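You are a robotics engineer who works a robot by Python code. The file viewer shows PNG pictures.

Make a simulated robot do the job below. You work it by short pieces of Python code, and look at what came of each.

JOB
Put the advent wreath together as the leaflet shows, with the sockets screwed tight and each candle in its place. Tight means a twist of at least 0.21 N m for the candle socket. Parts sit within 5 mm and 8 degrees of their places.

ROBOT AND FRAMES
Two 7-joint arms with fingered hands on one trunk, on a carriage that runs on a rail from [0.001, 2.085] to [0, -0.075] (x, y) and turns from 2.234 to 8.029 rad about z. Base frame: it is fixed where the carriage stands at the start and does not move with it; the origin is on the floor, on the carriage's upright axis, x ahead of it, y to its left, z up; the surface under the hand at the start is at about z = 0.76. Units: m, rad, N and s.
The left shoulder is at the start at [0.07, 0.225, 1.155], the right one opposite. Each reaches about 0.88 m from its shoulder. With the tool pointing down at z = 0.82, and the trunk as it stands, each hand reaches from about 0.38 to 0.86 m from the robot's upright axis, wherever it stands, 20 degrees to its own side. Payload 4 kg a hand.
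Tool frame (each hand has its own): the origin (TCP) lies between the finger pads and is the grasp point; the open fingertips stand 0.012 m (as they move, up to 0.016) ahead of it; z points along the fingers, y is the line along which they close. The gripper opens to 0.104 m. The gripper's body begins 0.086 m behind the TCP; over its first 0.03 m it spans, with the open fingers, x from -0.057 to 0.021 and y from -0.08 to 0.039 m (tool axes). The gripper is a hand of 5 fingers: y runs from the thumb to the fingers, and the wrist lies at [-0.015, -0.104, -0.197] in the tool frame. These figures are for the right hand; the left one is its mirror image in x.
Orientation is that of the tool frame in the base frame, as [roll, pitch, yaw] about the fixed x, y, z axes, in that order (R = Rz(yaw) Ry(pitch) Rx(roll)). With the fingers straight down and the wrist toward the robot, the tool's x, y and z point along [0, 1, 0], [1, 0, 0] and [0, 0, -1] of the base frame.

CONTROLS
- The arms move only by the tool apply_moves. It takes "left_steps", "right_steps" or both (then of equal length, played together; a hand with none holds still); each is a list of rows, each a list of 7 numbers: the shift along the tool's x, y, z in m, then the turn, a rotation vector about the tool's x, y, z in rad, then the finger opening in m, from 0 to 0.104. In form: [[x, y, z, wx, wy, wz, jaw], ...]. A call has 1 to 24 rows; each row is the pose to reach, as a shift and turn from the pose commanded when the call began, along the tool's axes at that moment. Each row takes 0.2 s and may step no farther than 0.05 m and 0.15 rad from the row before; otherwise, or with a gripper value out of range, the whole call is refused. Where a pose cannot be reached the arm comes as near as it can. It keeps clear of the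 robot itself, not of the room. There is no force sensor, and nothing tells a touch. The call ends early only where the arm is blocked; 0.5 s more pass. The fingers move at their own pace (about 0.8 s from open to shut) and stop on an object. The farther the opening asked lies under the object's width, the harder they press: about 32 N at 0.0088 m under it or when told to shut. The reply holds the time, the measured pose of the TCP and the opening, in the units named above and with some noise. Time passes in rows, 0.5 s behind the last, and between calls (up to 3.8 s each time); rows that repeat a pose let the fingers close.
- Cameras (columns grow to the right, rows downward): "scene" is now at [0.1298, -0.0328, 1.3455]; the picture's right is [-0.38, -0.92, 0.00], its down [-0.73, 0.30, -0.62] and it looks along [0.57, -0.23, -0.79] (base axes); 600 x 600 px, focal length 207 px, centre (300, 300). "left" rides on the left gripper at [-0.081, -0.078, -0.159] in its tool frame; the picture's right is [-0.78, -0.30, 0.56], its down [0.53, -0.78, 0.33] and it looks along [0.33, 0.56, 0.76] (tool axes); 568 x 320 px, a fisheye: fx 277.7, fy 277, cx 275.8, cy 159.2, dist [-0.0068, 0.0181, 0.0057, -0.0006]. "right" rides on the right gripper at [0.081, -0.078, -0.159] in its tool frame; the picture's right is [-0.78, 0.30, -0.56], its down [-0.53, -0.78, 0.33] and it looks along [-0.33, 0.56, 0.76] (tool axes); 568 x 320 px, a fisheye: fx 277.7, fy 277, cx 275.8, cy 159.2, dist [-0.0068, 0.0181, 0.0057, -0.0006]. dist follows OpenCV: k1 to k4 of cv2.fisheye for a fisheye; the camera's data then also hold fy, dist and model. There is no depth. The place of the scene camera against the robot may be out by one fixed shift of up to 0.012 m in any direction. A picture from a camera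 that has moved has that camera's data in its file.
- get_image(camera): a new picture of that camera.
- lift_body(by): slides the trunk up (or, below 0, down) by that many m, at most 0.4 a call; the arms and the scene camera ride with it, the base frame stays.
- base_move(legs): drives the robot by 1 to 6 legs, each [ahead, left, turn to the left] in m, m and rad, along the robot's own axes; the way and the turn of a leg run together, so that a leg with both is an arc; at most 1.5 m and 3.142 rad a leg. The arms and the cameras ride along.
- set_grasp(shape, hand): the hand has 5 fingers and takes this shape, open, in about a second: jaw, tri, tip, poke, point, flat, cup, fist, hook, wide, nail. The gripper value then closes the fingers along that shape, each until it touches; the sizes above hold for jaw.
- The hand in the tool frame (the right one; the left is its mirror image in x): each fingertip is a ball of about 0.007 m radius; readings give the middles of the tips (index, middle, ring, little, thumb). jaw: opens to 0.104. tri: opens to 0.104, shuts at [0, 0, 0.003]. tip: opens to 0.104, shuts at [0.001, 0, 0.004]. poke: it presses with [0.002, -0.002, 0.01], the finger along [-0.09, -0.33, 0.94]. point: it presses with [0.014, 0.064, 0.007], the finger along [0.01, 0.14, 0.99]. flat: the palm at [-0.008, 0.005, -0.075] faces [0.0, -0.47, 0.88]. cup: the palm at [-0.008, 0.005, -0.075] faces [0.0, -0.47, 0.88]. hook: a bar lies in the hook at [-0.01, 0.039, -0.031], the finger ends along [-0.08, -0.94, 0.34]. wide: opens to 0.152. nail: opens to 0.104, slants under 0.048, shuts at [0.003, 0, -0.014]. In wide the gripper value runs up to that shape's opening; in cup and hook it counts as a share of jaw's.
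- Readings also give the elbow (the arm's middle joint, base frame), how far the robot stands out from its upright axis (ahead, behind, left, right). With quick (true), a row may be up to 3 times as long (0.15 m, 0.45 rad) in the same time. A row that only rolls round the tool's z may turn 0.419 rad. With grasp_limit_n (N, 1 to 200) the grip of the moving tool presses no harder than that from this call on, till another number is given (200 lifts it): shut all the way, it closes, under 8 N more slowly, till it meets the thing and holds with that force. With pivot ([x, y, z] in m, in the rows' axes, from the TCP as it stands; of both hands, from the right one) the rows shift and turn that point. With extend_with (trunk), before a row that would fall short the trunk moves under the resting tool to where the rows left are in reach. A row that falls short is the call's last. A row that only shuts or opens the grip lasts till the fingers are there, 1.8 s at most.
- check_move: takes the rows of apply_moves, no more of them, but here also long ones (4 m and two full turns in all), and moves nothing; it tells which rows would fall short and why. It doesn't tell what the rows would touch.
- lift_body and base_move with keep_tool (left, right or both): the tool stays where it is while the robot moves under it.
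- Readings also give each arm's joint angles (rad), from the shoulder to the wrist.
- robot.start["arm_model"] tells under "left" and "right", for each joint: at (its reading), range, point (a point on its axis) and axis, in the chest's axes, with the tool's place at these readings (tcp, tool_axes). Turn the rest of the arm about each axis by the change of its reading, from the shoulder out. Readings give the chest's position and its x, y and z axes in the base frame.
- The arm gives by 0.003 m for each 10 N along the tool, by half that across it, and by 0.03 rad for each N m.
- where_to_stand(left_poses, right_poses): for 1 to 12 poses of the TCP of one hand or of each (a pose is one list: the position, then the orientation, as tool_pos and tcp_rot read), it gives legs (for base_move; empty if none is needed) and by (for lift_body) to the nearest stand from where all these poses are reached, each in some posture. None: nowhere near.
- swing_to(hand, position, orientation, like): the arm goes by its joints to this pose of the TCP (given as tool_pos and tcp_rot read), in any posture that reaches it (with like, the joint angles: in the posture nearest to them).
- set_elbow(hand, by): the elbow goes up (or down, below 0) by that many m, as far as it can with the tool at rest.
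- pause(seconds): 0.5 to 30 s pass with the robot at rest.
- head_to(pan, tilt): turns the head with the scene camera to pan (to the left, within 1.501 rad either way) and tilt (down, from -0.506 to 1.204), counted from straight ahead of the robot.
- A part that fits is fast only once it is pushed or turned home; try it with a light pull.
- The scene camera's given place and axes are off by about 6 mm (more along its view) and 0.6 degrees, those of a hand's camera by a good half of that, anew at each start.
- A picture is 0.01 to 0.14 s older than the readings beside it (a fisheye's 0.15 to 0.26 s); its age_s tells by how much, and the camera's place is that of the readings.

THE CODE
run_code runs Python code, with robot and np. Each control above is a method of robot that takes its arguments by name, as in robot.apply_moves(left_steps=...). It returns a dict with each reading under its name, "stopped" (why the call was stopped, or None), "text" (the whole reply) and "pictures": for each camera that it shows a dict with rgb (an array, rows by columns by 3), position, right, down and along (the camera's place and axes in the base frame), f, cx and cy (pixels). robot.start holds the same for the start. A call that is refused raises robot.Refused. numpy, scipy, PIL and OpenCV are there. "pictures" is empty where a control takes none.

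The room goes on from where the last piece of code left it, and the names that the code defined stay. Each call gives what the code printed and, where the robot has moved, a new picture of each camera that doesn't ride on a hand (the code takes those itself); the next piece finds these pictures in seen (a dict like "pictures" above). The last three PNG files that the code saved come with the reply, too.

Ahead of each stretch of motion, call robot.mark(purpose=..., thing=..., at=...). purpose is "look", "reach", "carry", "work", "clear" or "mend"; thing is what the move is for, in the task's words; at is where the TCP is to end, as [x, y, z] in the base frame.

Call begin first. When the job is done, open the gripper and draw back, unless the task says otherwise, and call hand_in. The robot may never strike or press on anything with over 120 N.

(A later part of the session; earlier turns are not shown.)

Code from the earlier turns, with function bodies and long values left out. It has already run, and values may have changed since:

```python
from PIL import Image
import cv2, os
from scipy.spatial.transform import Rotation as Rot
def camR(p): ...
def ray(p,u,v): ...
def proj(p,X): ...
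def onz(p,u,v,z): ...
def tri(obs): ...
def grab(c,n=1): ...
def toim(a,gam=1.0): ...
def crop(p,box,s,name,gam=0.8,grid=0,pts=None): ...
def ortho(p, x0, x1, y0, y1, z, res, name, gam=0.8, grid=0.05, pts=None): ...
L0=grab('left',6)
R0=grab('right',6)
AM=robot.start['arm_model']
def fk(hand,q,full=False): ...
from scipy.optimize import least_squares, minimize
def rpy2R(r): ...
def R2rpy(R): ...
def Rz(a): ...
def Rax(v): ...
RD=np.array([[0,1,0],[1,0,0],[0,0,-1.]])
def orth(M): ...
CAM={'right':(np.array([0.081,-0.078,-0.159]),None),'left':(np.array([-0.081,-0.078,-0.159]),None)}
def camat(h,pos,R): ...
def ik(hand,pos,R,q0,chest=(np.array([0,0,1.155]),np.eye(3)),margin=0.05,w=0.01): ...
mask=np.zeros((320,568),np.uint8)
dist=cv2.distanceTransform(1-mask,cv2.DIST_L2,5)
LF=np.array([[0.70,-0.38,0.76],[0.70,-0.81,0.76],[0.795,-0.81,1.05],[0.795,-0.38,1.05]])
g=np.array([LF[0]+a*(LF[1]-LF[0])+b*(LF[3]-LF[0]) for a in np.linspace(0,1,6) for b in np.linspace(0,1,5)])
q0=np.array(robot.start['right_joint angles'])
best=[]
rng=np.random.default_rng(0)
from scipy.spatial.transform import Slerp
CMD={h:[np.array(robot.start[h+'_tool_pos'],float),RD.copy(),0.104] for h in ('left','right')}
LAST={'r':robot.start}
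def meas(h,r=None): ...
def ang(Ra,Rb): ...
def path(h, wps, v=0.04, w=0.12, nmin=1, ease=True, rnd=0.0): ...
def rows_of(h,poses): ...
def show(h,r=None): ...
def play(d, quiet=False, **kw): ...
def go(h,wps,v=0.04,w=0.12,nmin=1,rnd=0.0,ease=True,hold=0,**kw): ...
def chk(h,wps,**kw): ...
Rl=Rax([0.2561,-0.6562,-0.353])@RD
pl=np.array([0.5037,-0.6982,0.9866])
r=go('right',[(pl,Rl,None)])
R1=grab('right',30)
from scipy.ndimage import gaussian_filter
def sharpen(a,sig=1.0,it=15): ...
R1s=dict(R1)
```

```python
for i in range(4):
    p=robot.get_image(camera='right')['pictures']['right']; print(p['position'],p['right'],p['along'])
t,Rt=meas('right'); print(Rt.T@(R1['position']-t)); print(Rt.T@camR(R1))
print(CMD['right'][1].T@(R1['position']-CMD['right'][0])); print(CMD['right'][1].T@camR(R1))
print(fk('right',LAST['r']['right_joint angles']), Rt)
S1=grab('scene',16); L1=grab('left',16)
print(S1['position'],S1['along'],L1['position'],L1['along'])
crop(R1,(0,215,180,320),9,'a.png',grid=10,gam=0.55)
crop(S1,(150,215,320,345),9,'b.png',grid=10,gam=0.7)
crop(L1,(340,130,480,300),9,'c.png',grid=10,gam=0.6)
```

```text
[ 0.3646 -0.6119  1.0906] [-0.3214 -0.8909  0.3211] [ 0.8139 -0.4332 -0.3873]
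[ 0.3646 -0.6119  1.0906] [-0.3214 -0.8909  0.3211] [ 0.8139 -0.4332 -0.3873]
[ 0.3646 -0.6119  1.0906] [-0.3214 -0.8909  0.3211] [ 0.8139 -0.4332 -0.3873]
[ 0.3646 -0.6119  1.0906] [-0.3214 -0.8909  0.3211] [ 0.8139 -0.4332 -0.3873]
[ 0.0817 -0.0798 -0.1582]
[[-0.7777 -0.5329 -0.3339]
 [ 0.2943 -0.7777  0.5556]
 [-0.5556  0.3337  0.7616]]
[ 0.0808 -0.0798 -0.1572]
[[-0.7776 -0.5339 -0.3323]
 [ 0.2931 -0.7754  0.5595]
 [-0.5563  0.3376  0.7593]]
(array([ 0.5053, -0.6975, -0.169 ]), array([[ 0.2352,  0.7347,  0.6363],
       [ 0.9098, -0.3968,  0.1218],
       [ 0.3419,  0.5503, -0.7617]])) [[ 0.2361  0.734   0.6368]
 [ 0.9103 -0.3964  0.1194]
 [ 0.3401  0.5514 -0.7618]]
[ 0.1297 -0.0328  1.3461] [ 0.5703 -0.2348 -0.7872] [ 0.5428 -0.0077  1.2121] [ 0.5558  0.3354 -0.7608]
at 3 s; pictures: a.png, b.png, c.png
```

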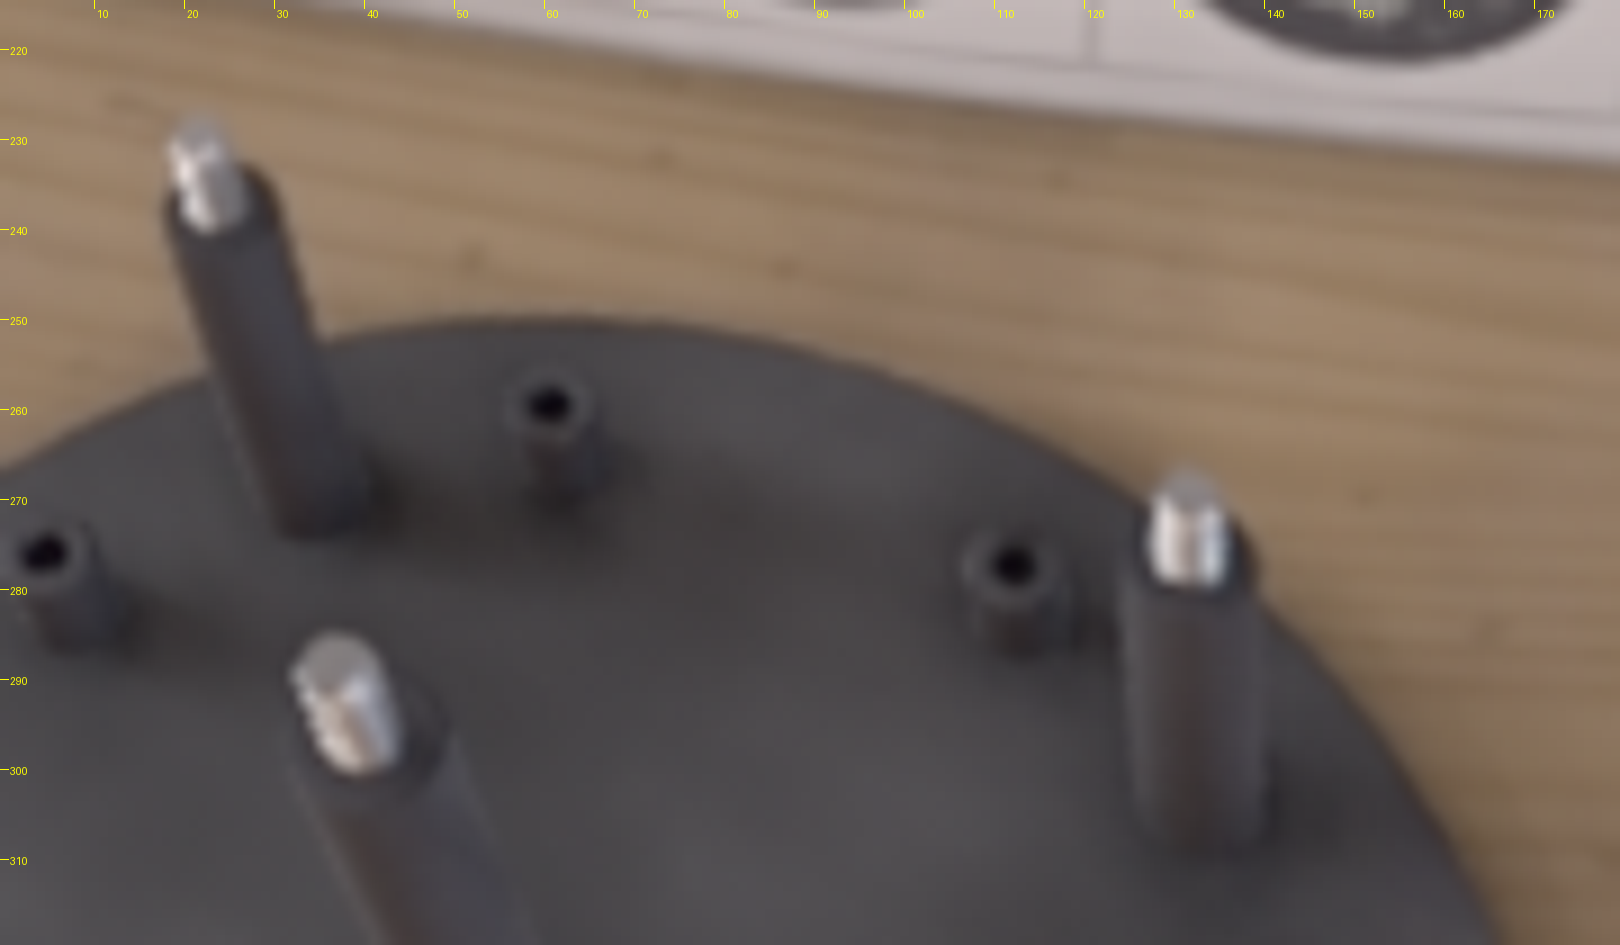

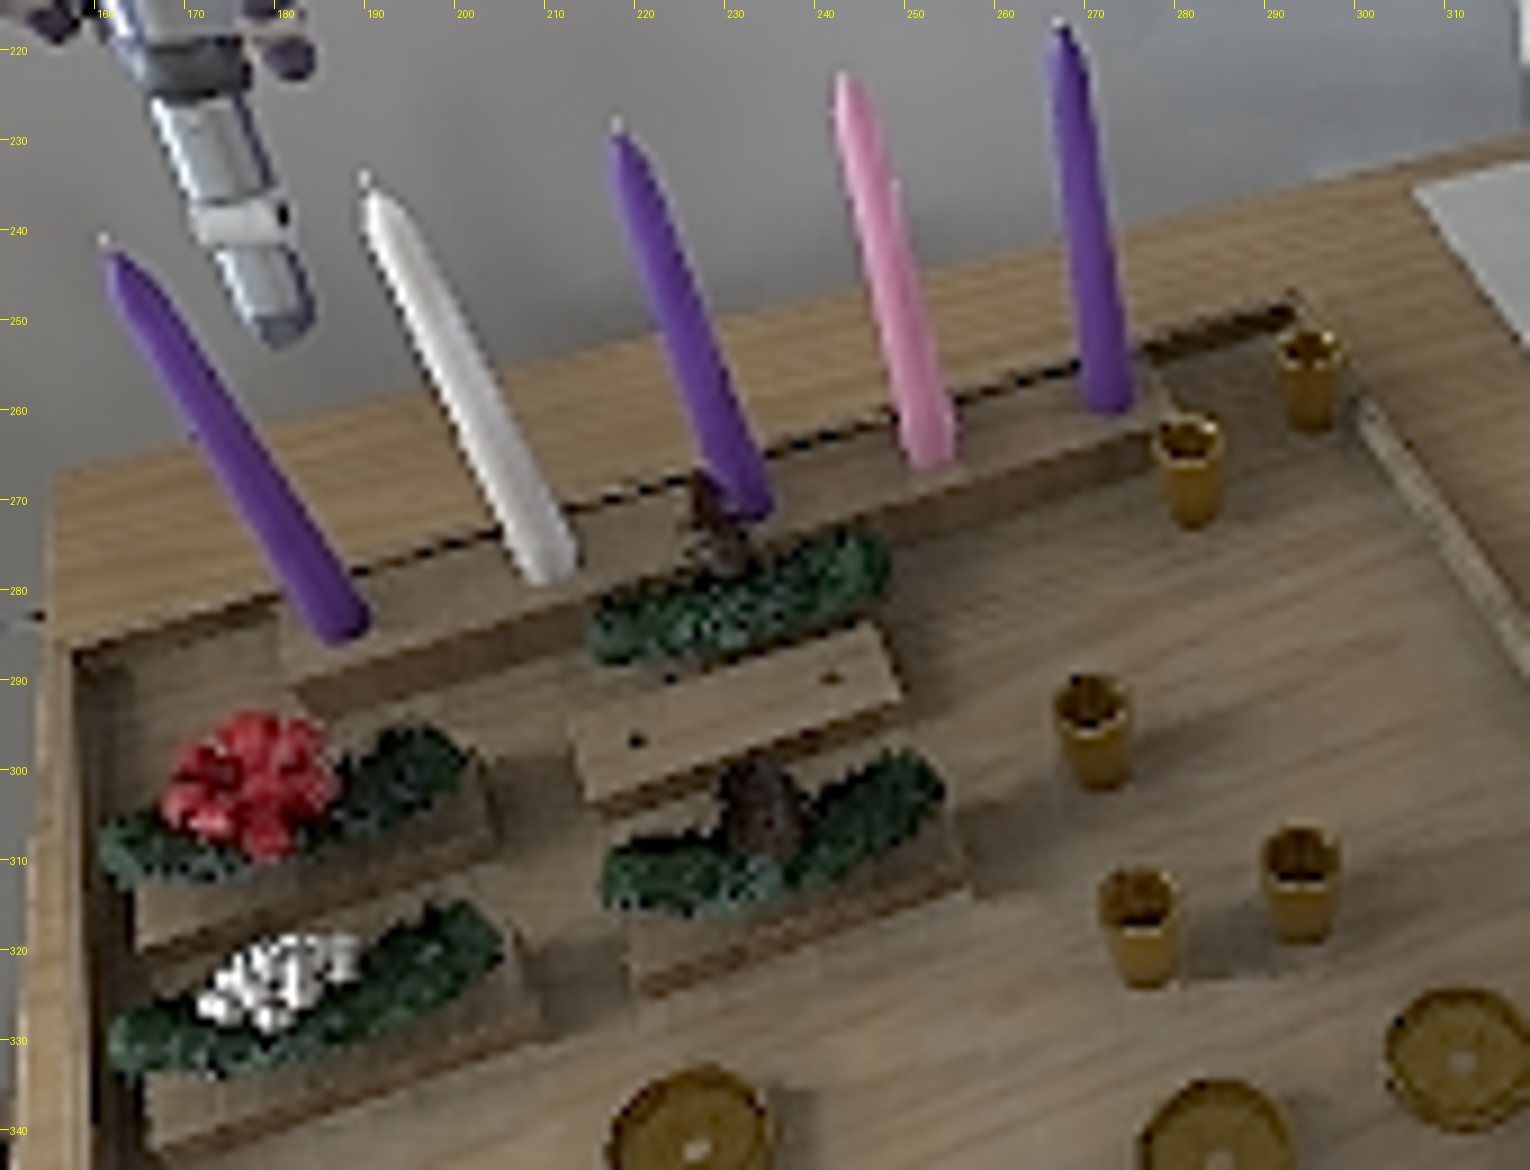

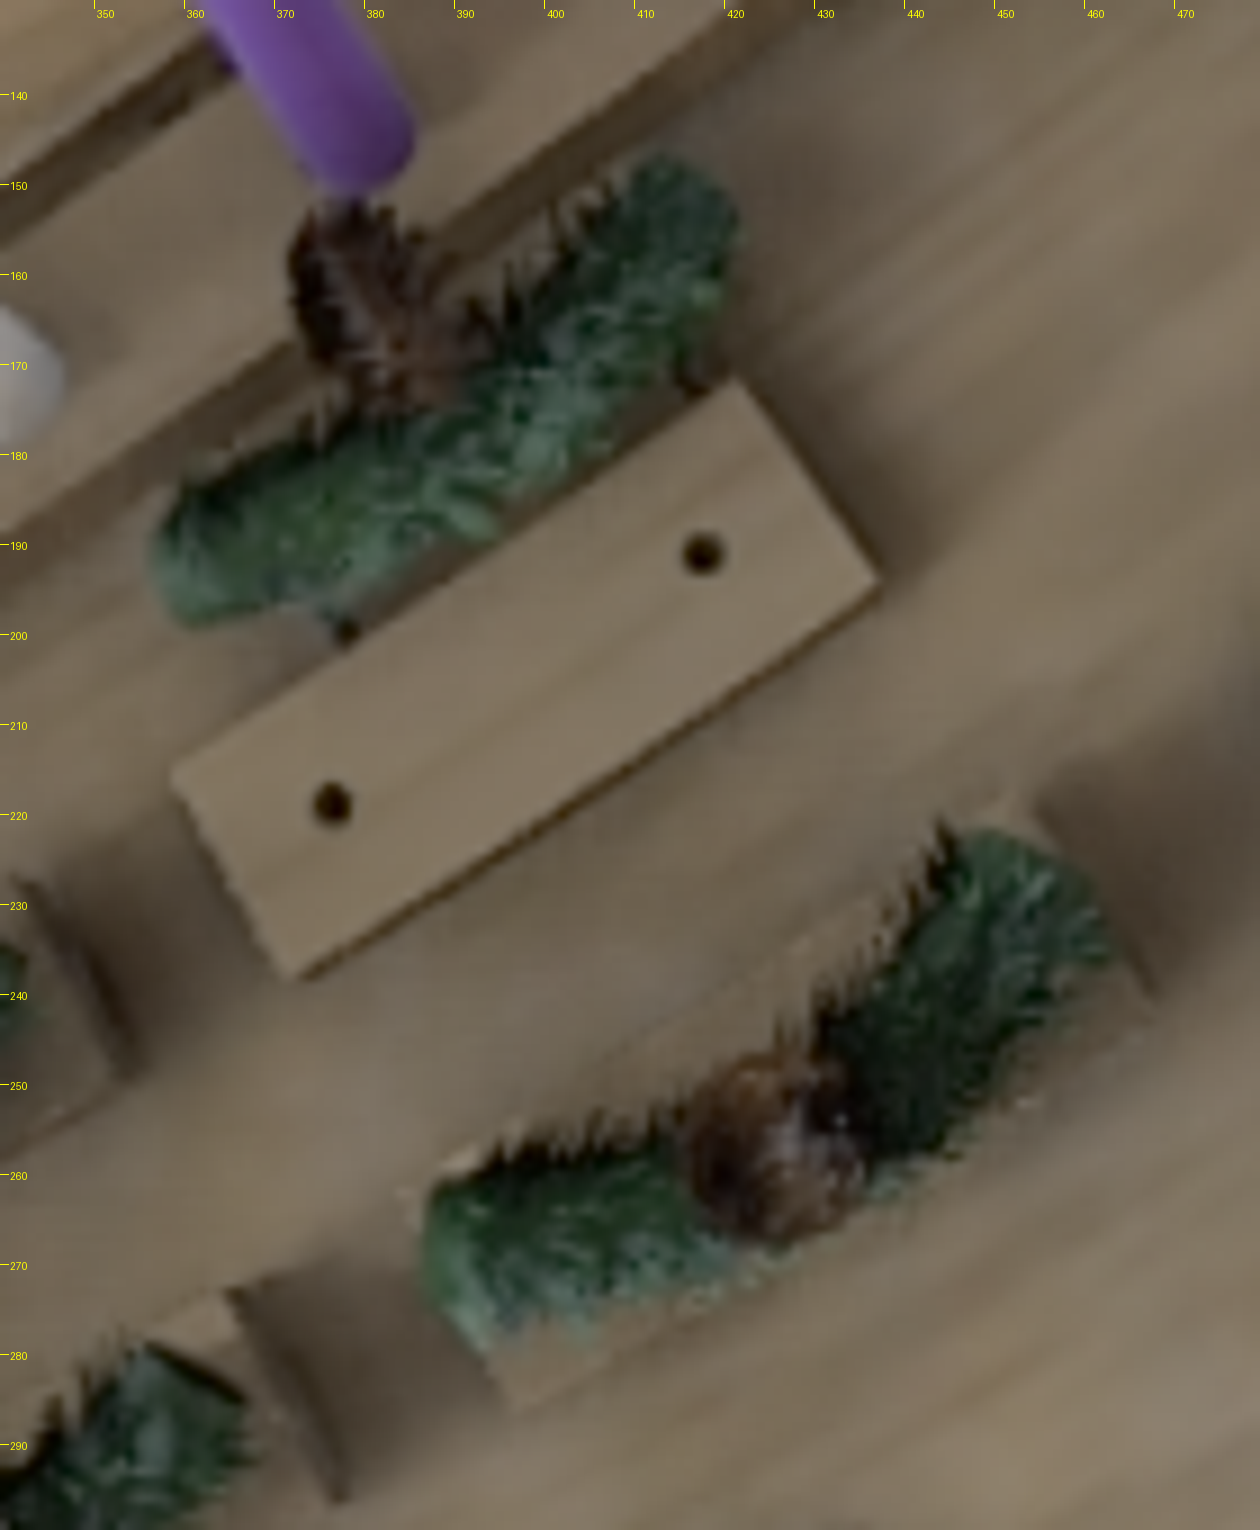

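```python
def blob(p,u,v,r=4,dark=True):
    g=np.asarray(p['rgb'],float).mean(2)
    if not dark: g=-g
    for _ in range(4):
        x0,y0=int(round(u)),int(round(v)); R_=int(np.ceil(r))+1
        ys,xs=np.mgrid[max(y0-R_,0):min(y0+R_+1,g.shape[0]),max(x0-R_,0):min(x0+R_+1,g.shape[1])]
        w=g[ys,xs]; d=np.hypot(xs-u,ys-v); m=d<=r
        lo=w[m].min(); hi=np.median(w[(d>r-1.2)&(d<=r+0.3)])
        k=np.clip(lo+0.7*(hi-lo)-w,0,None)*m
        u,v=(k*xs).sum()/k.sum(),(k*ys).sum()/k.sum()
    return float(u),float(v)
PIC={'S1':('scene',S1),'L1':('left',L1),'R0':('right',R0),'R1':('right',R1)}
OBS=[]  # (pic,name,u,v,sigma)
def add(pic,name,u,v,s=0.7,r=None):
    if r: u,v=blob(PIC[pic][1],u,v,r)
    global OBS
    OBS=[o for o in OBS if not(o[0]==pic and o[1]==name)]
    OBS.append((pic,name,u,v,s))
# holes h0..h7 counter-clockwise from ~53 deg
for n,(u,v) in {'h0':(204.7,218.1),'h1':(179.9,248.5),'h2':(185.7,292.2),'h3':(217.7,316.2),'h4':(254.9,307.6),'h7':(242,216.6)}.items(): add('R0',n,u,v,0.3,r=3)
add('R0','h6',268.6,240.2,0.8)
for n,(u,v) in {'h0':(4.3,276),'h7':(60.5,259.4),'h6':(112.2,277.3)}.items(): add('R1',n,u,v,0.3,r=4)
for n,(u,v) in {'h0':(357,275),'h1':(364,290.2),'h2':(385,301.3),'h3':(406.5,299),'h4':(414.5,285),'h5':(405,270),'h7':(367,264)}.items(): add('S1',n,u,v,0.5)
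# stud tops: p0 at ~30deg, p1 120, p2 210, p3 300, pc
add('R1','p0',21.3,229.8,0.6); add('R1','p3',131.5,269,0.6); add('R1','pc',37,288.5,0.6)
add('R0','p0',236.3,208.8,1); add('R0','p1',187.6,273,1)
add('S1','p0',364.2,257,0.8);add('S1','p1',378.7,286.2,0.8);add('S1','p2',421,282.3,0.8);add('S1','p3',402.3,254,0.8);add('S1','pc',393.5,264.2,0.8)
add('L1','bA0',376.5,218.8,0.3,r=4); add('L1','bA1',417.6,191,0.3,r=4)
add('R0','bA0',30.3,50.5,0.3,r=3); add('R0','bA1',56,67.6,0.3,r=3)
add('S1','bA0',220.2,296.8,0.4); add('S1','bA1',241.8,289.9,0.4)
for n,l,r_,s in [('kA0',(358.4,215.5),(30.5,39.5),(212.2,294.5)),('kA1',(421.3,171.3),(71.3,66),(246.3,283.3)),('kA2',(437.2,193.6),(57.5,81.3),(250,292)),('kA3',(372,238.2),(16.3,52.6),(215,303.8))]:
    add('L1',n,*l,0.6); add('R0',n,*r_,0.7); add('S1',n,*s,0.8)
for n,l,s in [('w1',(281,127),(190,234.2)),('w2',(337.7,83.3),(218,228.3)),('w4',(443,4.5),(267,216.8))]:
    add('L1',n,*l,0.8); add('S1',n,*s,0.8)
add('R0','w4',163.8,5.5,0.8)
for n,l,r_,s in [('s0',(495.8,62.3),(171,93.6),(295,253.5)),('s1',(482.2,99.8),(133.8,86.5),(281.3,262.7)),('s2',(491.3,194.3),(63.2,109),(270.8,292.3))]:
    add('L1',n,*l,0.8); add('R0',n,*r_,0.8); add('S1',n,*s,0.8)
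add('R0','lf0',296,31,1);add('R1','lf0',36.5,28.5,0.8);add('S1','lf0',312.8,177.5,0.8)
add('R1','lf1',262.5,72.3,0.8); add('S1','lf1',409.3,161.7,0.8)
add('R1','lf2',241.3,235.5,0.8); add('S1','lf2',407.8,237.5,0.8)
add('R1','lf3',3.3,209,1); add('S1','lf3',324.5,260.8,0.8); add('R0','lf3',202.5,147.5,1)
DEL={c:np.zeros(6) for c in ('scene','left','right')}
PD={}
def fix(p,c,d=None,e=None):
    d=DEL[c] if d is None else d
    if e is not None: d=d+e
    R=camR(p); q=dict(p); q['position']=p['position']+R@d[:3]; R2=orth(R)@Rax(d[3:])
    q['right'],q['down'],q['along']=R2[:,0],R2[:,1],R2[:,2]; return q
def C(pic):
    c,p=PIC[pic]; return fix(p,c,e=PD.get(pic))
W=np.array([0.507,-0.53,np.radians(165),0.105,np.radians(22),0.78,0.105,0.845,0.865])
def wpt(n,W):
    if n=='pc': return np.array([W[0],W[1],W[8]])
    i=int(n[1])
    if n[0]=='h':
        a=W[2]+(i//2-1)*np.pi/2+(W[4] if i%2 else -W[4]); return np.array([W[0]+W[3]*np.cos(a),W[1]+W[3]*np.sin(a),W[5]])
    a=W[2]-0.75*np.pi+i*np.pi/2; return np.array([W[0]+W[6]*np.cos(a),W[1]+W[6]*np.sin(a),W[7]])
def isW(n): return len(n)==2 and n[0] in 'hp'
PT={}
def ba(verbose=True,spic=(0.0003,0.0006)):
    global W
    cnt={}
    for o in OBS: cnt[o[1]]=cnt.get(o[1],0)+1
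    names=sorted(n for n in cnt if not isW(n) and cnt[n]>1)
    obs=[o for o in OBS if isW(o[1]) or o[1] in names]
    pics=sorted(set(o[0] for o in obs)); cams=['scene','left','right']
    for n in names:
        if n not in PT: PT[n]=tri([(C(o[0]),o[2],o[3]) for o in obs if o[1]==n])[0]
    x0=np.r_[np.concatenate([DEL[c] for c in cams]),W,np.concatenate([PD.get(k,np.zeros(6)) for k in pics]),np.concatenate([PT[n] for n in names])]
    sg=np.r_[[0.006]*2,0.008,[0.008]*3,([0.0025]*3+[0.004]*3)*2]
    i1=27+6*len(pics)
    by={k:[o for o in obs if o[0]==k] for k in pics}; ni={n:i for i,n in enumerate(names)}
    def f(x,det=False):
        D={c:x[6*i:6*i+6] for i,c in enumerate(cams)}; w=x[18:27]; X=x[i1:].reshape(-1,3); res=[];dd=[]
        for j,k in enumerate(pics):
            c,p=PIC[k]; q=fix(p,c,D[c],x[27+6*j:33+6*j])
            P3=np.array([wpt(o[1],w) if isW(o[1]) else X[ni[o[1]]] for o in by[k]])
            e=proj(q,P3)-np.array([o[2:4] for o in by[k]]); res.append((e/np.array([o[4] for o in by[k]])[:,None]).ravel())
            if det: dd+= [(o[0],o[1],ee.round(1),o[4]) for o,ee in zip(by[k],e)]
        if det: return dd
        return np.r_[np.concatenate(res),x[:18]/sg,x[27:i1]/np.tile([spic[0]]*3+[spic[1]]*3,len(pics))]
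    s=least_squares(f,x0,x_scale=0.001,loss='soft_l1',f_scale=2.0); x=s.x
    cov=np.linalg.inv(s.jac.T@s.jac); sd=np.sqrt(np.diag(cov))
    for i,c in enumerate(cams): DEL[c]=x[6*i:6*i+6].copy()
    W=x[18:27].copy()
    for j,k in enumerate(pics): PD[k]=x[27+6*j:33+6*j].copy()
    for n in names: PT[n]=x[i1+3*ni[n]:i1+3*ni[n]+3].copy()
    if verbose:
        print('cost',round(s.cost,1),'nobs',len(obs))
        for i,c in enumerate(cams): print(c,(DEL[c]*1000).round(1),'sd',(sd[6*i:6*i+6]*1000).round(1))
        print('W',W,'deg',np.degrees(W[[2,4]]),'sd',(sd[18:27]*1000).round(1))
        if verbose>1:
            for n in names: print(n,PT[n],(sd[i1+3*ni[n]:i1+3*ni[n]+3]*1000).round(1))
        print('big',[d for d in f(x,True) if np.abs(d[2]).max()>2*d[3]])
ba(2)
```

```text
cost 16.9 nobs 71
scene [-4.6  4.4  5.8 -0.3 -4.3 -7.7] sd [4.1 3.3 2.8 4.5 4.7 3.5]
left [ 0.8  2.6  1.8 -1.3 -0.2  4.4] sd [2.1 2.3 2.1 3.7 3.6 3.7]
right [ 6.2  2.2 -3.2 -3.2  4.  -0.6] sd [1.9 1.9 2.1 2.9 3.  2.7]
W [ 0.5046 -0.518   2.8948  0.1025  0.3841  0.7832  0.1027  0.842   0.863 ] deg [165.8622  22.0092] sd [2.  2.2 3.5 0.3 1.7 1.9 0.7 1.9 2.1]
bA0 [0.6462 0.0584 0.7871] [2.8 2.7 4.1]
bA1 [ 0.6501 -0.0179  0.787 ] [2.7 2.3 3.8]
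kA0 [0.6663 0.0819 0.7873] [3.2 3.  5.1]
kA1 [ 0.6741 -0.0391  0.7859] [3.1 2.4 4.5]
kA2 [ 0.6306 -0.0418  0.7847] [2.8 2.4 4.4]
kA3 [0.6226 0.0778 0.7888] [2.9 2.9 4.9]
lf0 [ 0.8498 -0.3673  1.0294] [3.7 2.6 2.2]
lf1 [ 0.848  -0.7892  1.0295] [8.2 4.6 2.5]
lf2 [ 0.6987 -0.7885  0.7704] [7.2 4.9 6.4]
lf3 [ 0.7019 -0.368   0.766 ] [3.3 2.6 3.3]
s0 [ 0.7406 -0.251   0.81  ] [3.7 2.6 4.4]
s1 [ 0.7022 -0.1824  0.813 ] [3.3 2.4 4.2]
s2 [ 0.5814 -0.1047  0.8114] [2.5 2.3 4. ]
w1 [0.7443 0.0756 0.977 ] [6.8 3.5 6.6]
w2 [ 0.7516 -0.0057  0.9726] [6.7 2.5 6.6]
w4 [ 0.7547 -0.1647  0.9775] [3.4 2.3 2.9]
big []
at 3 s; pictures: none, as the robot has not moved
```

```python
# nominal mount (mean of readings)
MNT={}
def mean_mount(h,lst):
    ts=[];Rs=[]
    for p,r in lst:
        t,Rt=meas(h,r); ts.append(Rt.T@(p['position']-t)); Rs.append(Rt.T@camR(p))
    return np.mean(ts,0),orth(np.mean(Rs,0))
MNT['right']=mean_mount('right',[(R0,robot.start),(R1,LAST['r'])])
MNT['left']=mean_mount('left',[(L0,robot.start),(L1,LAST['r'])])
print(MNT)
def toolof(p,h):
    R=orth(camR(p))@MNT[h][1].T; return p['position']-R@MNT[h][0],R
def circ(c,n,r,k=40):
    n=np.asarray(n,float);n=n/np.linalg.norm(n); a=np.cross(n,[0.3,0.5,0.81]);a/=np.linalg.norm(a);b=np.cross(n,a)
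    t=np.linspace(0,2*np.pi,k,endpoint=False); return np.asarray(c)+r*(np.outer(np.cos(t),a)+np.outer(np.sin(t),b))
def tipsuv(p,h,r,q):
    t,R=toolof(p,h); out=[]
    for f in r[h+'_fingertips']:
        X=t+R@np.array(f); out+=list(proj(q,circ(X,X-q['position'],0.007,24)))
    return out
ims=[crop(R1,(200,100,350,310),5,None,grid=10,gam=0.7,pts=tipsuv(R1,'right',LAST['r'],q)) for q in (R1,C('R1'))]
def hcat(ims,name):
    o=Image.new('RGB',(sum(i.width for i in ims),max(i.height for i in ims))); x=0
    for i in ims: o.paste(i,(x,0)); x+=i.width
    o.save(name); return o
hcat(ims,'a.png')
hcat([crop(L1,(190,100,340,310),5,None,grid=10,gam=0.7,pts=tipsuv(L1,'left',LAST['r'],q)) for q in (L1,C('L1'))],'b.png')
```

```text
{'right': (array([ 0.0818, -0.0793, -0.1576]), array([[-0.7768, -0.5337, -0.3344],
       [ 0.2949, -0.7774,  0.5557],
       [-0.5565,  0.333 ,  0.7612]])), 'left': (array([-0.0813, -0.078 , -0.1573]), array([[-0.7757,  0.5344,  0.3358],
       [-0.2955, -0.7776,  0.555 ],
       [ 0.5577,  0.3312,  0.7611]]))}
at 3 s; pictures: a.png, b.png
```

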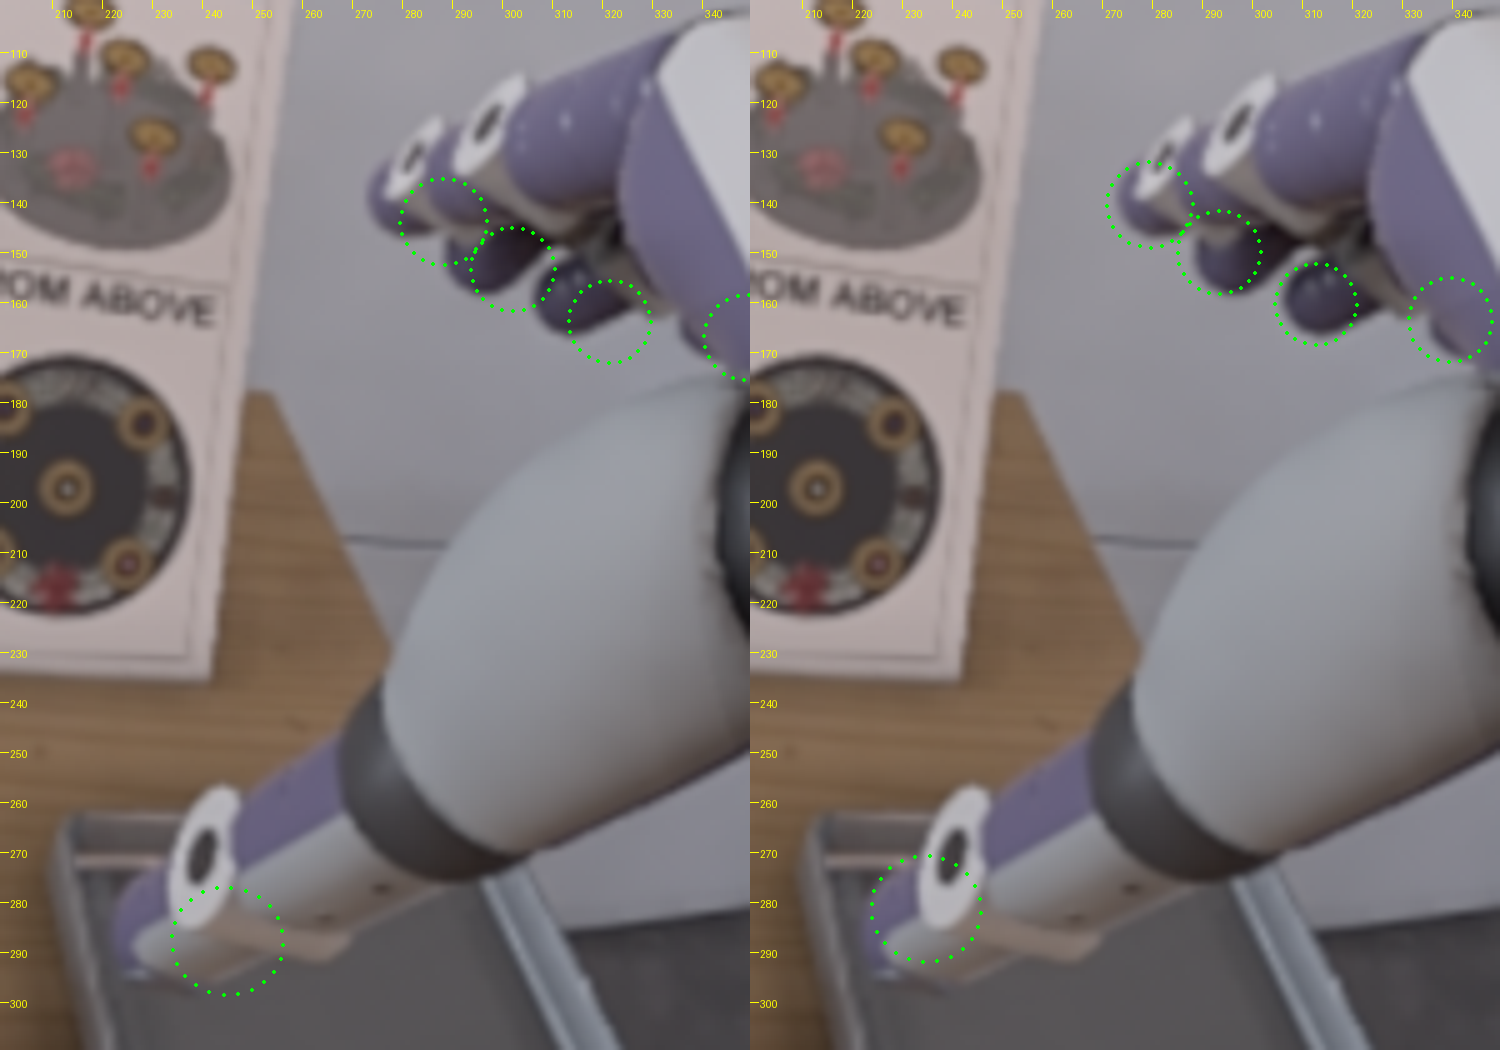

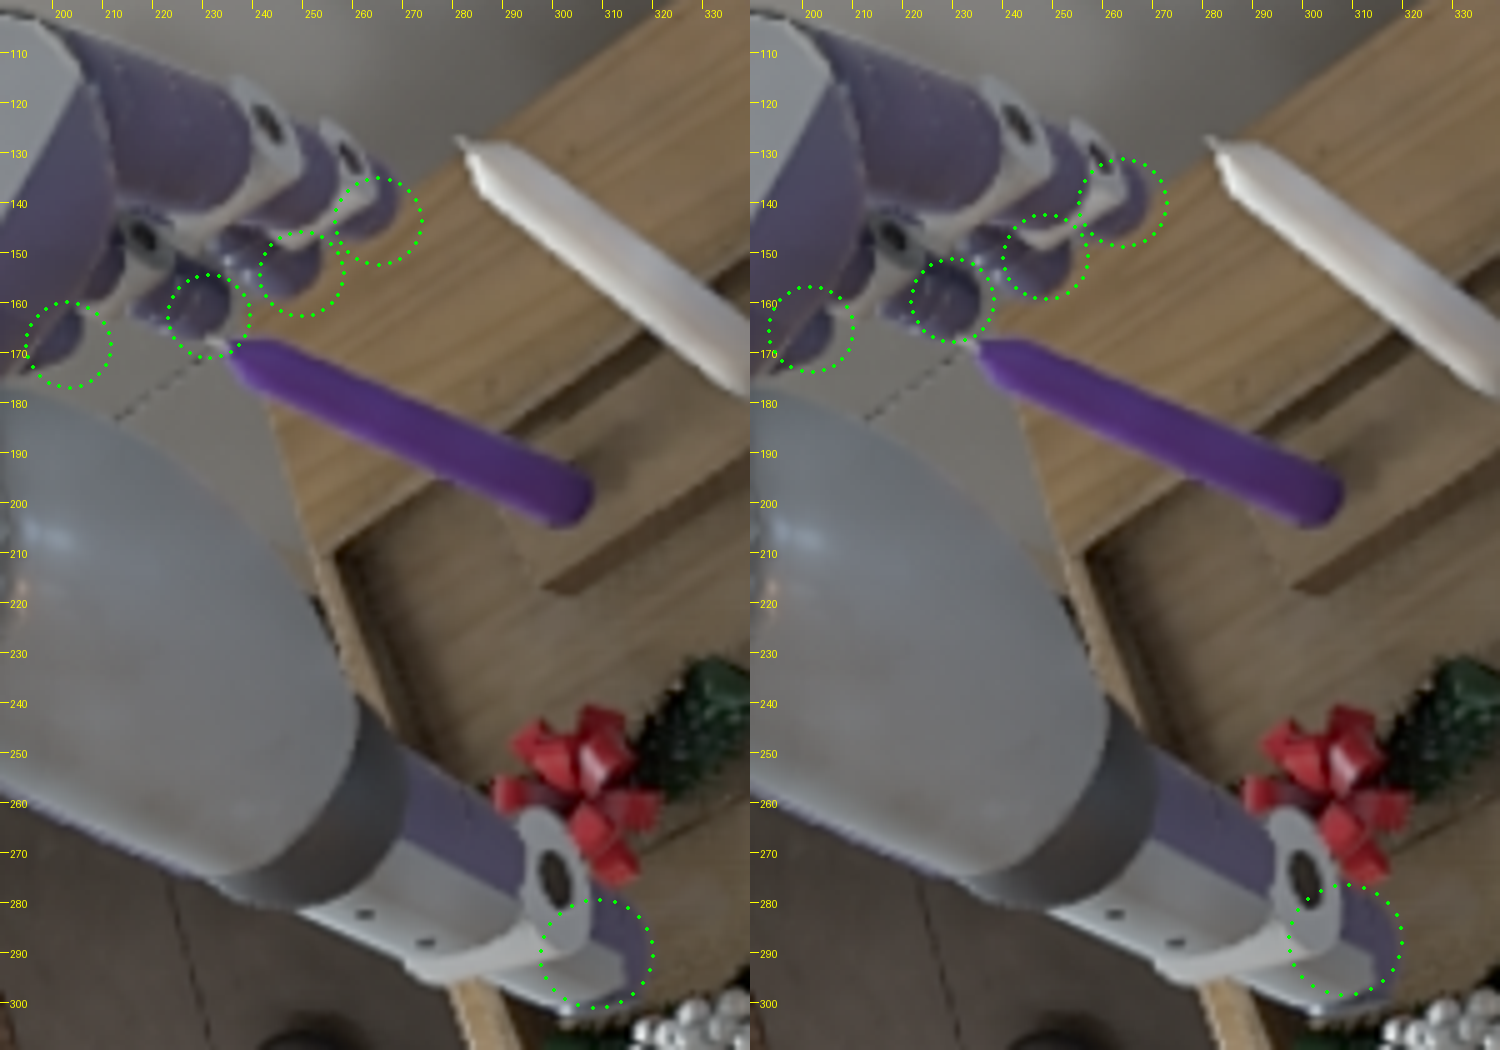

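```python
SG={'right':-1,'left':1}
T0={h:fk(h,np.zeros(7)) for h in SG}
RT0=np.array([[0,0.7986,-0.6018],[1,0,0],[0,-0.6018,-0.7986]]); RT0=orth(RT0)
def ika(h,pos,R,stand=(0,0,1.155),phis=np.linspace(-np.pi,np.pi,72,endpoint=False),margin=0.05):
    # stand: (y, heading, chest z). returns q (n,7), elbow (n,3) in the base frame
    s=SG[h]; cR=Rz(stand[1]); cp=np.array([0,stand[0],stand[2]])
    pl=cR.T@(np.asarray(pos)-cp); Rl=cR.T@R; S=np.array([0.07,0.225*s,0])
    Rw=Rl@RT0.T; Wp=pl-Rw@np.array([-0.0353,-0.015*s,-0.2203]); d=Wp-S; D=np.linalg.norm(d)
    a=np.hypot(0.02,0.34);b=np.hypot(0.02,0.32); c=(D*D-a*a-b*b)/(2*a*b)
    if abs(c)>1: return np.zeros((0,7)),np.zeros((0,3))
    q4=np.arccos(c)+np.arctan2(0.02,0.34)+np.arctan2(0.02,0.32)
    R4=Rax([0,-q4,0]); w0=np.array([0.02,0,-0.34])+R4@np.array([-0.02,0,-0.32])
    u=d/D; w0u=w0/np.linalg.norm(w0); ax=np.cross(w0u,u); Ra=Rot.from_rotvec(ax/np.linalg.norm(ax)*np.arccos(np.clip(w0u@u,-1,1)))
    Rs=Rot.from_rotvec(np.outer(phis,u))*Ra
    e=Rs.as_euler('YXZ'); e2=np.c_[e[:,0]+np.pi,np.pi-e[:,1],e[:,2]+np.pi]
    wv=((Rs*Rot.from_matrix(R4)).inv()*Rot.from_matrix(Rw)).as_euler('ZYZ'); w2=np.c_[wv[:,0]+np.pi,-wv[:,1],wv[:,2]+np.pi]
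    El=(Rs.apply([0.02,0,-0.34])+S)
    Q=np.concatenate([np.c_[-E[:,0],s*E[:,1],s*E[:,2],np.full(len(phis),q4),s*V[:,0],-V[:,1],s*V[:,2]] for E in (e,e2) for V in (wv,w2)])
    Q=(Q+np.pi)%(2*np.pi)-np.pi; El=np.tile(El,(4,1))
    lo,hi=np.array(AM[h]['range']).T
    ok=((Q>lo+margin)&(Q<hi-margin)).all(1)
    ok&=~((El[:,0]<0.25)&(El[:,1]*s<0.2))   # elbow off the trunk
    Eb=El@cR.T+cp; ok&=Eb[:,2]>0.88
    return Q[ok],Eb[ok]
Q,E=ika('right',*meas('right')); print(Q[np.argmin(np.abs(Q-LAST['r']['right_joint angles']).sum(1))])
Q,E=ika('left',*meas('left')); print(Q[np.argmin(np.abs(Q-LAST['r']['left_joint angles']).sum(1))])
def yawmap(h,pos,stand,Rt=RD):
    return ''.join(('#' if n>8 else '+' if n>0 else '.') for n in (len(ika(h,pos,Rz(np.radians(a))@Rt,stand)[0]) for a in range(-180,180,10)))
sites={'coneB':(0.565,0.015,0.81),'bow':(0.645,0.175,0.81),'berry':(0.56,0.175,0.81),'front':(0.405,-0.493,0.81),'rightS':(0.48,-0.617,0.81),'leftS':(0.53,-0.419,0.81),'back':(0.604,-0.543,0.81)}
print(' '*14+'-180     -90      0        90')
for st in [(0,0,1.155),(-0.07,-0.6,1.155),(-0.07,-0.6,1.25),(0.1,0.3,1.2)]:
    print(st)
    for h in ('right','left'):
        for n,p in sites.items(): print(h[0],n.ljust(10),'',yawmap(h,p,st))
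```

```text
[ 1.7679  1.7967 -1.9541  1.4094  2.7387 -0.2371 -0.8733]
[ 1.1165  0.1527 -0.5897  1.6527  0.4042 -1.9518  0.6476]
              -180     -90      0        90
(0, 0, 1.155)
r coneB       ......#############################.
r bow         ..................#########.........
r berry       ................###############.....
r front       ####################################
r rightS      ###########################.........
r leftS       ####################################
r back        .....###################............
l coneB       ################################++##
l bow         ......#########################.....
l berry       ####################################
l front       ....................................
l rightS      ....................................
l leftS       ....................................
l back        ....................................
(-0.07, -0.6, 1.155)
r coneB       ....................................
r bow         ....................................
r berry       ....................................
r front       ####################################
r rightS      ......##################............
r leftS       .......####################.........
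r back        ...........#########................
l coneB       ###########################+++######
l bow         ####################################
l berry       ####################################
l front       ..###################...............
l rightS      ....................................
l leftS       ...#####################............
l back        .............##.....................
(-0.07, -0.6, 1.25)
r coneB       ....................................
r bow         ....................................
r berry       ....................................
r front       ################################...#
r rightS      .......###############..............
r leftS       ........#################...........
r back        ..............###...................
l coneB       ####################################
l bow         ####################################
l berry       ####################################
l front       ....###############.................
l rightS      ....................................
l leftS       .....##################.............
l back        ....................................
(0.1, 0.3, 1.2)
r coneB       ####################################
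r bow         .........#######################....
r berry       ####################################
r front       ####################################
r rightS      ...##################...............
r leftS       ####################################
r back        ......###############...............
l coneB       ..........#########+................
l bow         ...........############+............
l berry       ......#####################.........
l front       ....................................
l rightS      ....................................
l leftS       ....................................
l back        ....................................
at 3 s; pictures: none, as the robot has not moved
```

```python
def Rd(deg): return Rz(np.radians(deg))@RD
def info(h,pos,R,st):
    Q,E=ika(h,pos,R,st)
    if len(Q)==0: return '   --   '
    lo,hi=np.array(AM[h]['range']).T; m=np.minimum(Q-lo,hi-Q).min(1)
    return f'{len(Q):2d}/{m.max():.2f} '
jobs=[('cone3',sites['coneB'],3),('R76',sites['rightS'],76),('bow3',sites['bow'],3),('F-14',sites['front'],-14),('ber183',sites['berry'],183),('B-14',sites['back'],-14),('L-104',sites['leftS'],-104),('L76',sites['leftS'],76),('cand0',(0.75,0.155,0.93),10),('cand4',(0.755,-0.165,0.93),0),('wr3',(0.558,-0.606,1.02),-30)]
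print(' '*22+''.join(j[0].ljust(8) for j in jobs))
for st in [(0,0,1.155),(0,0,1.08),(0,0.2,1.155),(0,0.2,1.08),(0,0.35,1.12),(-0.07,0.35,1.12),(-0.07,0.5,1.12),(0.1,0.3,1.155),(0.15,0.2,1.155),(0.25,0,1.155)]:
    print(str(st).ljust(21),''.join(info('right',p,Rd(a),st) for n,p,a in jobs))
def spray(c,yaw,z,h=0.022,wd=0.028,half=32,n=14):
    # c: midpoint between the pegs; yaw: outward normal
    rh=0.1025; pts=[]
    for rr in (rh-wd/2,rh+wd/2):
        for zz in (0,h):
            for a in np.radians(np.linspace(-half,half,n)):
                pts.append(np.r_[c[0],c[1],z]+Rz(yaw)@np.array([rr*np.cos(a)-rh*np.cos(np.radians(22)),rr*np.sin(a),zz]))
    return np.array(pts)
ortho(C('L1'),0.50,0.78,-0.1,0.26,0.787,0.0003,'a.png',gam=0.6,grid=0.02)
ortho(C('S1'),0.50,0.78,-0.1,0.26,0.787,0.0003,'b.png',gam=0.6,grid=0.02)
```

```text
cone3   R76     bow3    F-14    ber183  B-14    L-104   L76     cand0   cand4   wr3     
(0, 0, 1.155)         43/0.71 104/0.37 32/0.14 94/0.46    --   92/1.20 34/0.39 70/0.89    --   58/0.86 127/0.81 
(0, 0, 1.08)          42/0.71 60/0.42 37/0.17 112/0.37    --   98/1.12 21/0.34 72/0.81    --   59/0.85 130/0.70 
(0, 0.2, 1.155)       37/0.66 72/0.50 48/0.46 117/0.42    --   125/1.09 54/0.34 90/0.93 53/0.41 68/0.92 136/0.83 
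(0, 0.2, 1.08)        38/0.58 78/0.40 47/0.49 105/0.33    --   108/0.95 46/0.33 83/0.79 53/0.41 75/0.87 123/0.77 
(0, 0.35, 1.12)       33/0.49 106/0.50 45/0.71 106/0.37 31/0.24 149/0.81 75/0.53 128/0.82 56/0.70 96/0.86 136/0.84 
(-0.07, 0.35, 1.12)   36/0.63 121/0.76 50/0.49 98/0.18    --   147/0.78 45/0.35 101/0.84 55/0.45 73/0.85 122/0.65 
(-0.07, 0.5, 1.12)    34/0.50 110/0.66 53/0.71 85/0.20    --   143/0.70 77/0.53 125/0.63 59/0.75 103/0.81 114/0.76 
(0.1, 0.3, 1.155)     33/0.44    --   42/0.77 120/0.64 32/0.40 121/0.98 101/0.48 87/0.75 55/0.89 114/0.98 138/0.93 
(0.15, 0.2, 1.155)    35/0.48    --   42/0.82 142/0.70 30/0.37 104/0.70 121/0.52 76/0.58 57/0.86 108/1.03 137/0.80 
(0.25, 0, 1.155)      38/0.62    --   45/0.87 136/0.94 26/0.30    --   100/0.66    --   57/0.75 80/0.83    --
at 3 s; pictures: a.png, b.png
```

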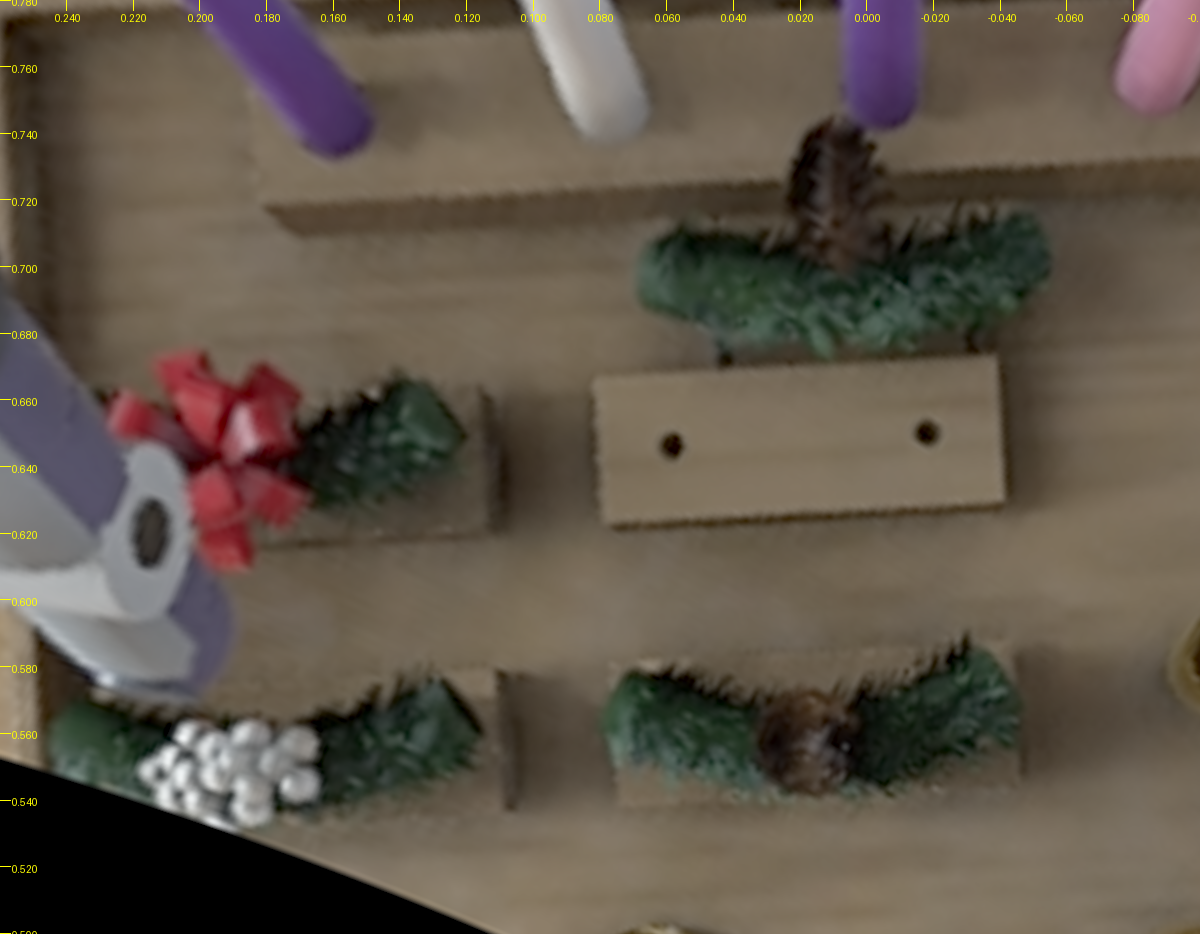

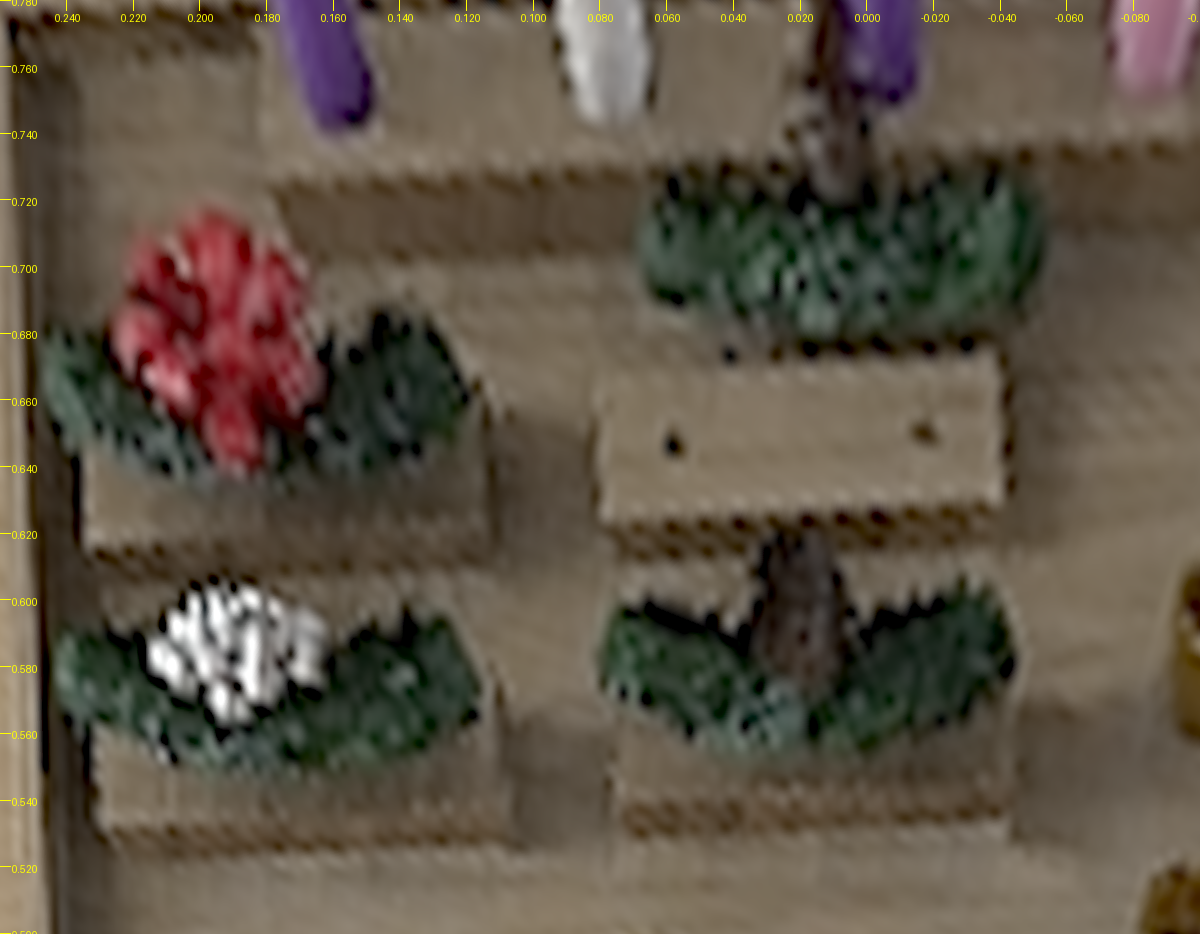

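```python
jobs=[('cone3',(0.556,0.017,0.8),3),('R76',(0.48,-0.617,0.8),76),('bow3',(0.635,0.175,0.8),3),('F-14',(0.405,-0.493,0.8),-14),('ber183',(0.55,0.17,0.8),183),('ber183h',(0.55,0.17,0.88),183),('B-14',(0.604,-0.543,0.8),-14),('cand0',(0.75,0.155,0.93),10),('drip',(0.39,0.053,0.775),30),('drip',(0.46,0.178,0.775),30),('sock',(0.74,-0.25,0.8),0),('wr3',(0.558,-0.606,1.02),-30)]
print(' '*22+''.join(j[0].ljust(8) for j in jobs))
for st in [(0,0.35,1.155),(0,0.45,1.155),(0.03,0.4,1.155),(0.0,0.5,1.155),(0,0.45,1.10),(0.02,0.45,1.12)]:
    print(str(st).ljust(21),''.join(info('right',p,Rd(a),st) for n,p,a in jobs))
st=(0,0.45,1.155)
for n,p,a in jobs[:7]:
    Q,E=ika('right',p,Rd(a),st)
    if len(Q):
        lo,hi=np.array(AM['right']['range']).T; m=np.minimum(Q-lo,hi-Q).min(1)
        print(n,'best',Q[m.argmax()].round(2),E[m.argmax()].round(2),'elbow z range',E[:,2].min().round(2),E[:,2].max().round(2))
chk('right',[((0.47,-0.62,0.95),Rd(0),None)])
```

```text
cone3   R76     bow3    F-14    ber183  ber183h B-14    cand0   drip    drip    sock    wr3     
(0, 0.35, 1.155)      33/0.52 71/0.50 54/0.70 105/0.44 39/0.29 29/0.31 163/0.87 56/0.70 22/0.20 36/0.64 94/1.08 140/0.86 
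(0, 0.45, 1.155)      31/0.44 85/0.45 44/0.73 96/0.45 37/0.42 31/0.40 154/0.80 54/0.85 17/0.13 33/0.56 101/1.01 143/0.87 
(0.03, 0.4, 1.155)    30/0.44    --   41/0.75 102/0.54 35/0.43 29/0.40 156/0.84 54/0.86 16/0.11 34/0.52 103/1.07 148/0.89 
(0.0, 0.5, 1.155)     29/0.41 103/0.40 41/0.73 91/0.47 36/0.46 29/0.42 151/0.79 55/0.83 16/0.11 32/0.52 106/0.98 156/0.87 
(0, 0.45, 1.1)        32/0.37 108/0.46 39/0.71 87/0.38 33/0.40 26/0.34 138/0.72 56/0.81    --   36/0.47 99/0.94 118/0.80 
(0.02, 0.45, 1.12)    32/0.36 82/0.23 38/0.70 92/0.47 32/0.44 27/0.38 136/0.75 55/0.83    --   34/0.45 102/0.98 140/0.82 
cone3 best [ 1.57  0.84 -2.1   2.07  0.62 -1.27  1.95] [ 0.48 -0.29  1.14] elbow z range 0.89 1.22
R76 best [ 0.25  1.56 -1.58  0.49  0.19  1.55  0.7 ] [ 0.31 -0.48  1.13] elbow z range 1.02 1.13
bow3 best [ 1.38  0.43 -1.77  1.46  0.75 -1.27  1.67] [ 0.49 -0.15  1.09] elbow z range 0.88 1.22
F-14 best [ 1.89  0.82  2.06  2.06 -0.88 -1.28 -2.46] [ 0.46 -0.31  1.22] elbow z range 0.88 1.32
ber183 best [ 1.49  0.13 -2.08  0.72 -0.71  1.58  0.84] [ 0.48 -0.05  1.12] elbow z range 1.02 1.15
ber183h best [ 1.67  0.16 -2.16  0.86 -0.57  1.61  0.89] [ 0.48 -0.06  1.18] elbow z range 1.07 1.21
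B-14 best [-0.32  0.74  0.97  1.46  0.76 -1.2  -0.09] [ 0.21 -0.42  0.92] elbow z range 0.88 1.27
every row is in reach
right fingertips at the last pose, as now bent (base frame): [[0.528, -0.614, 0.947], [0.529, -0.631, 0.946], [0.529, -0.648, 0.95], [0.527, -0.663, 0.969], [0.411, -0.62, 0.948]]
at 3 s; pictures: scene
```

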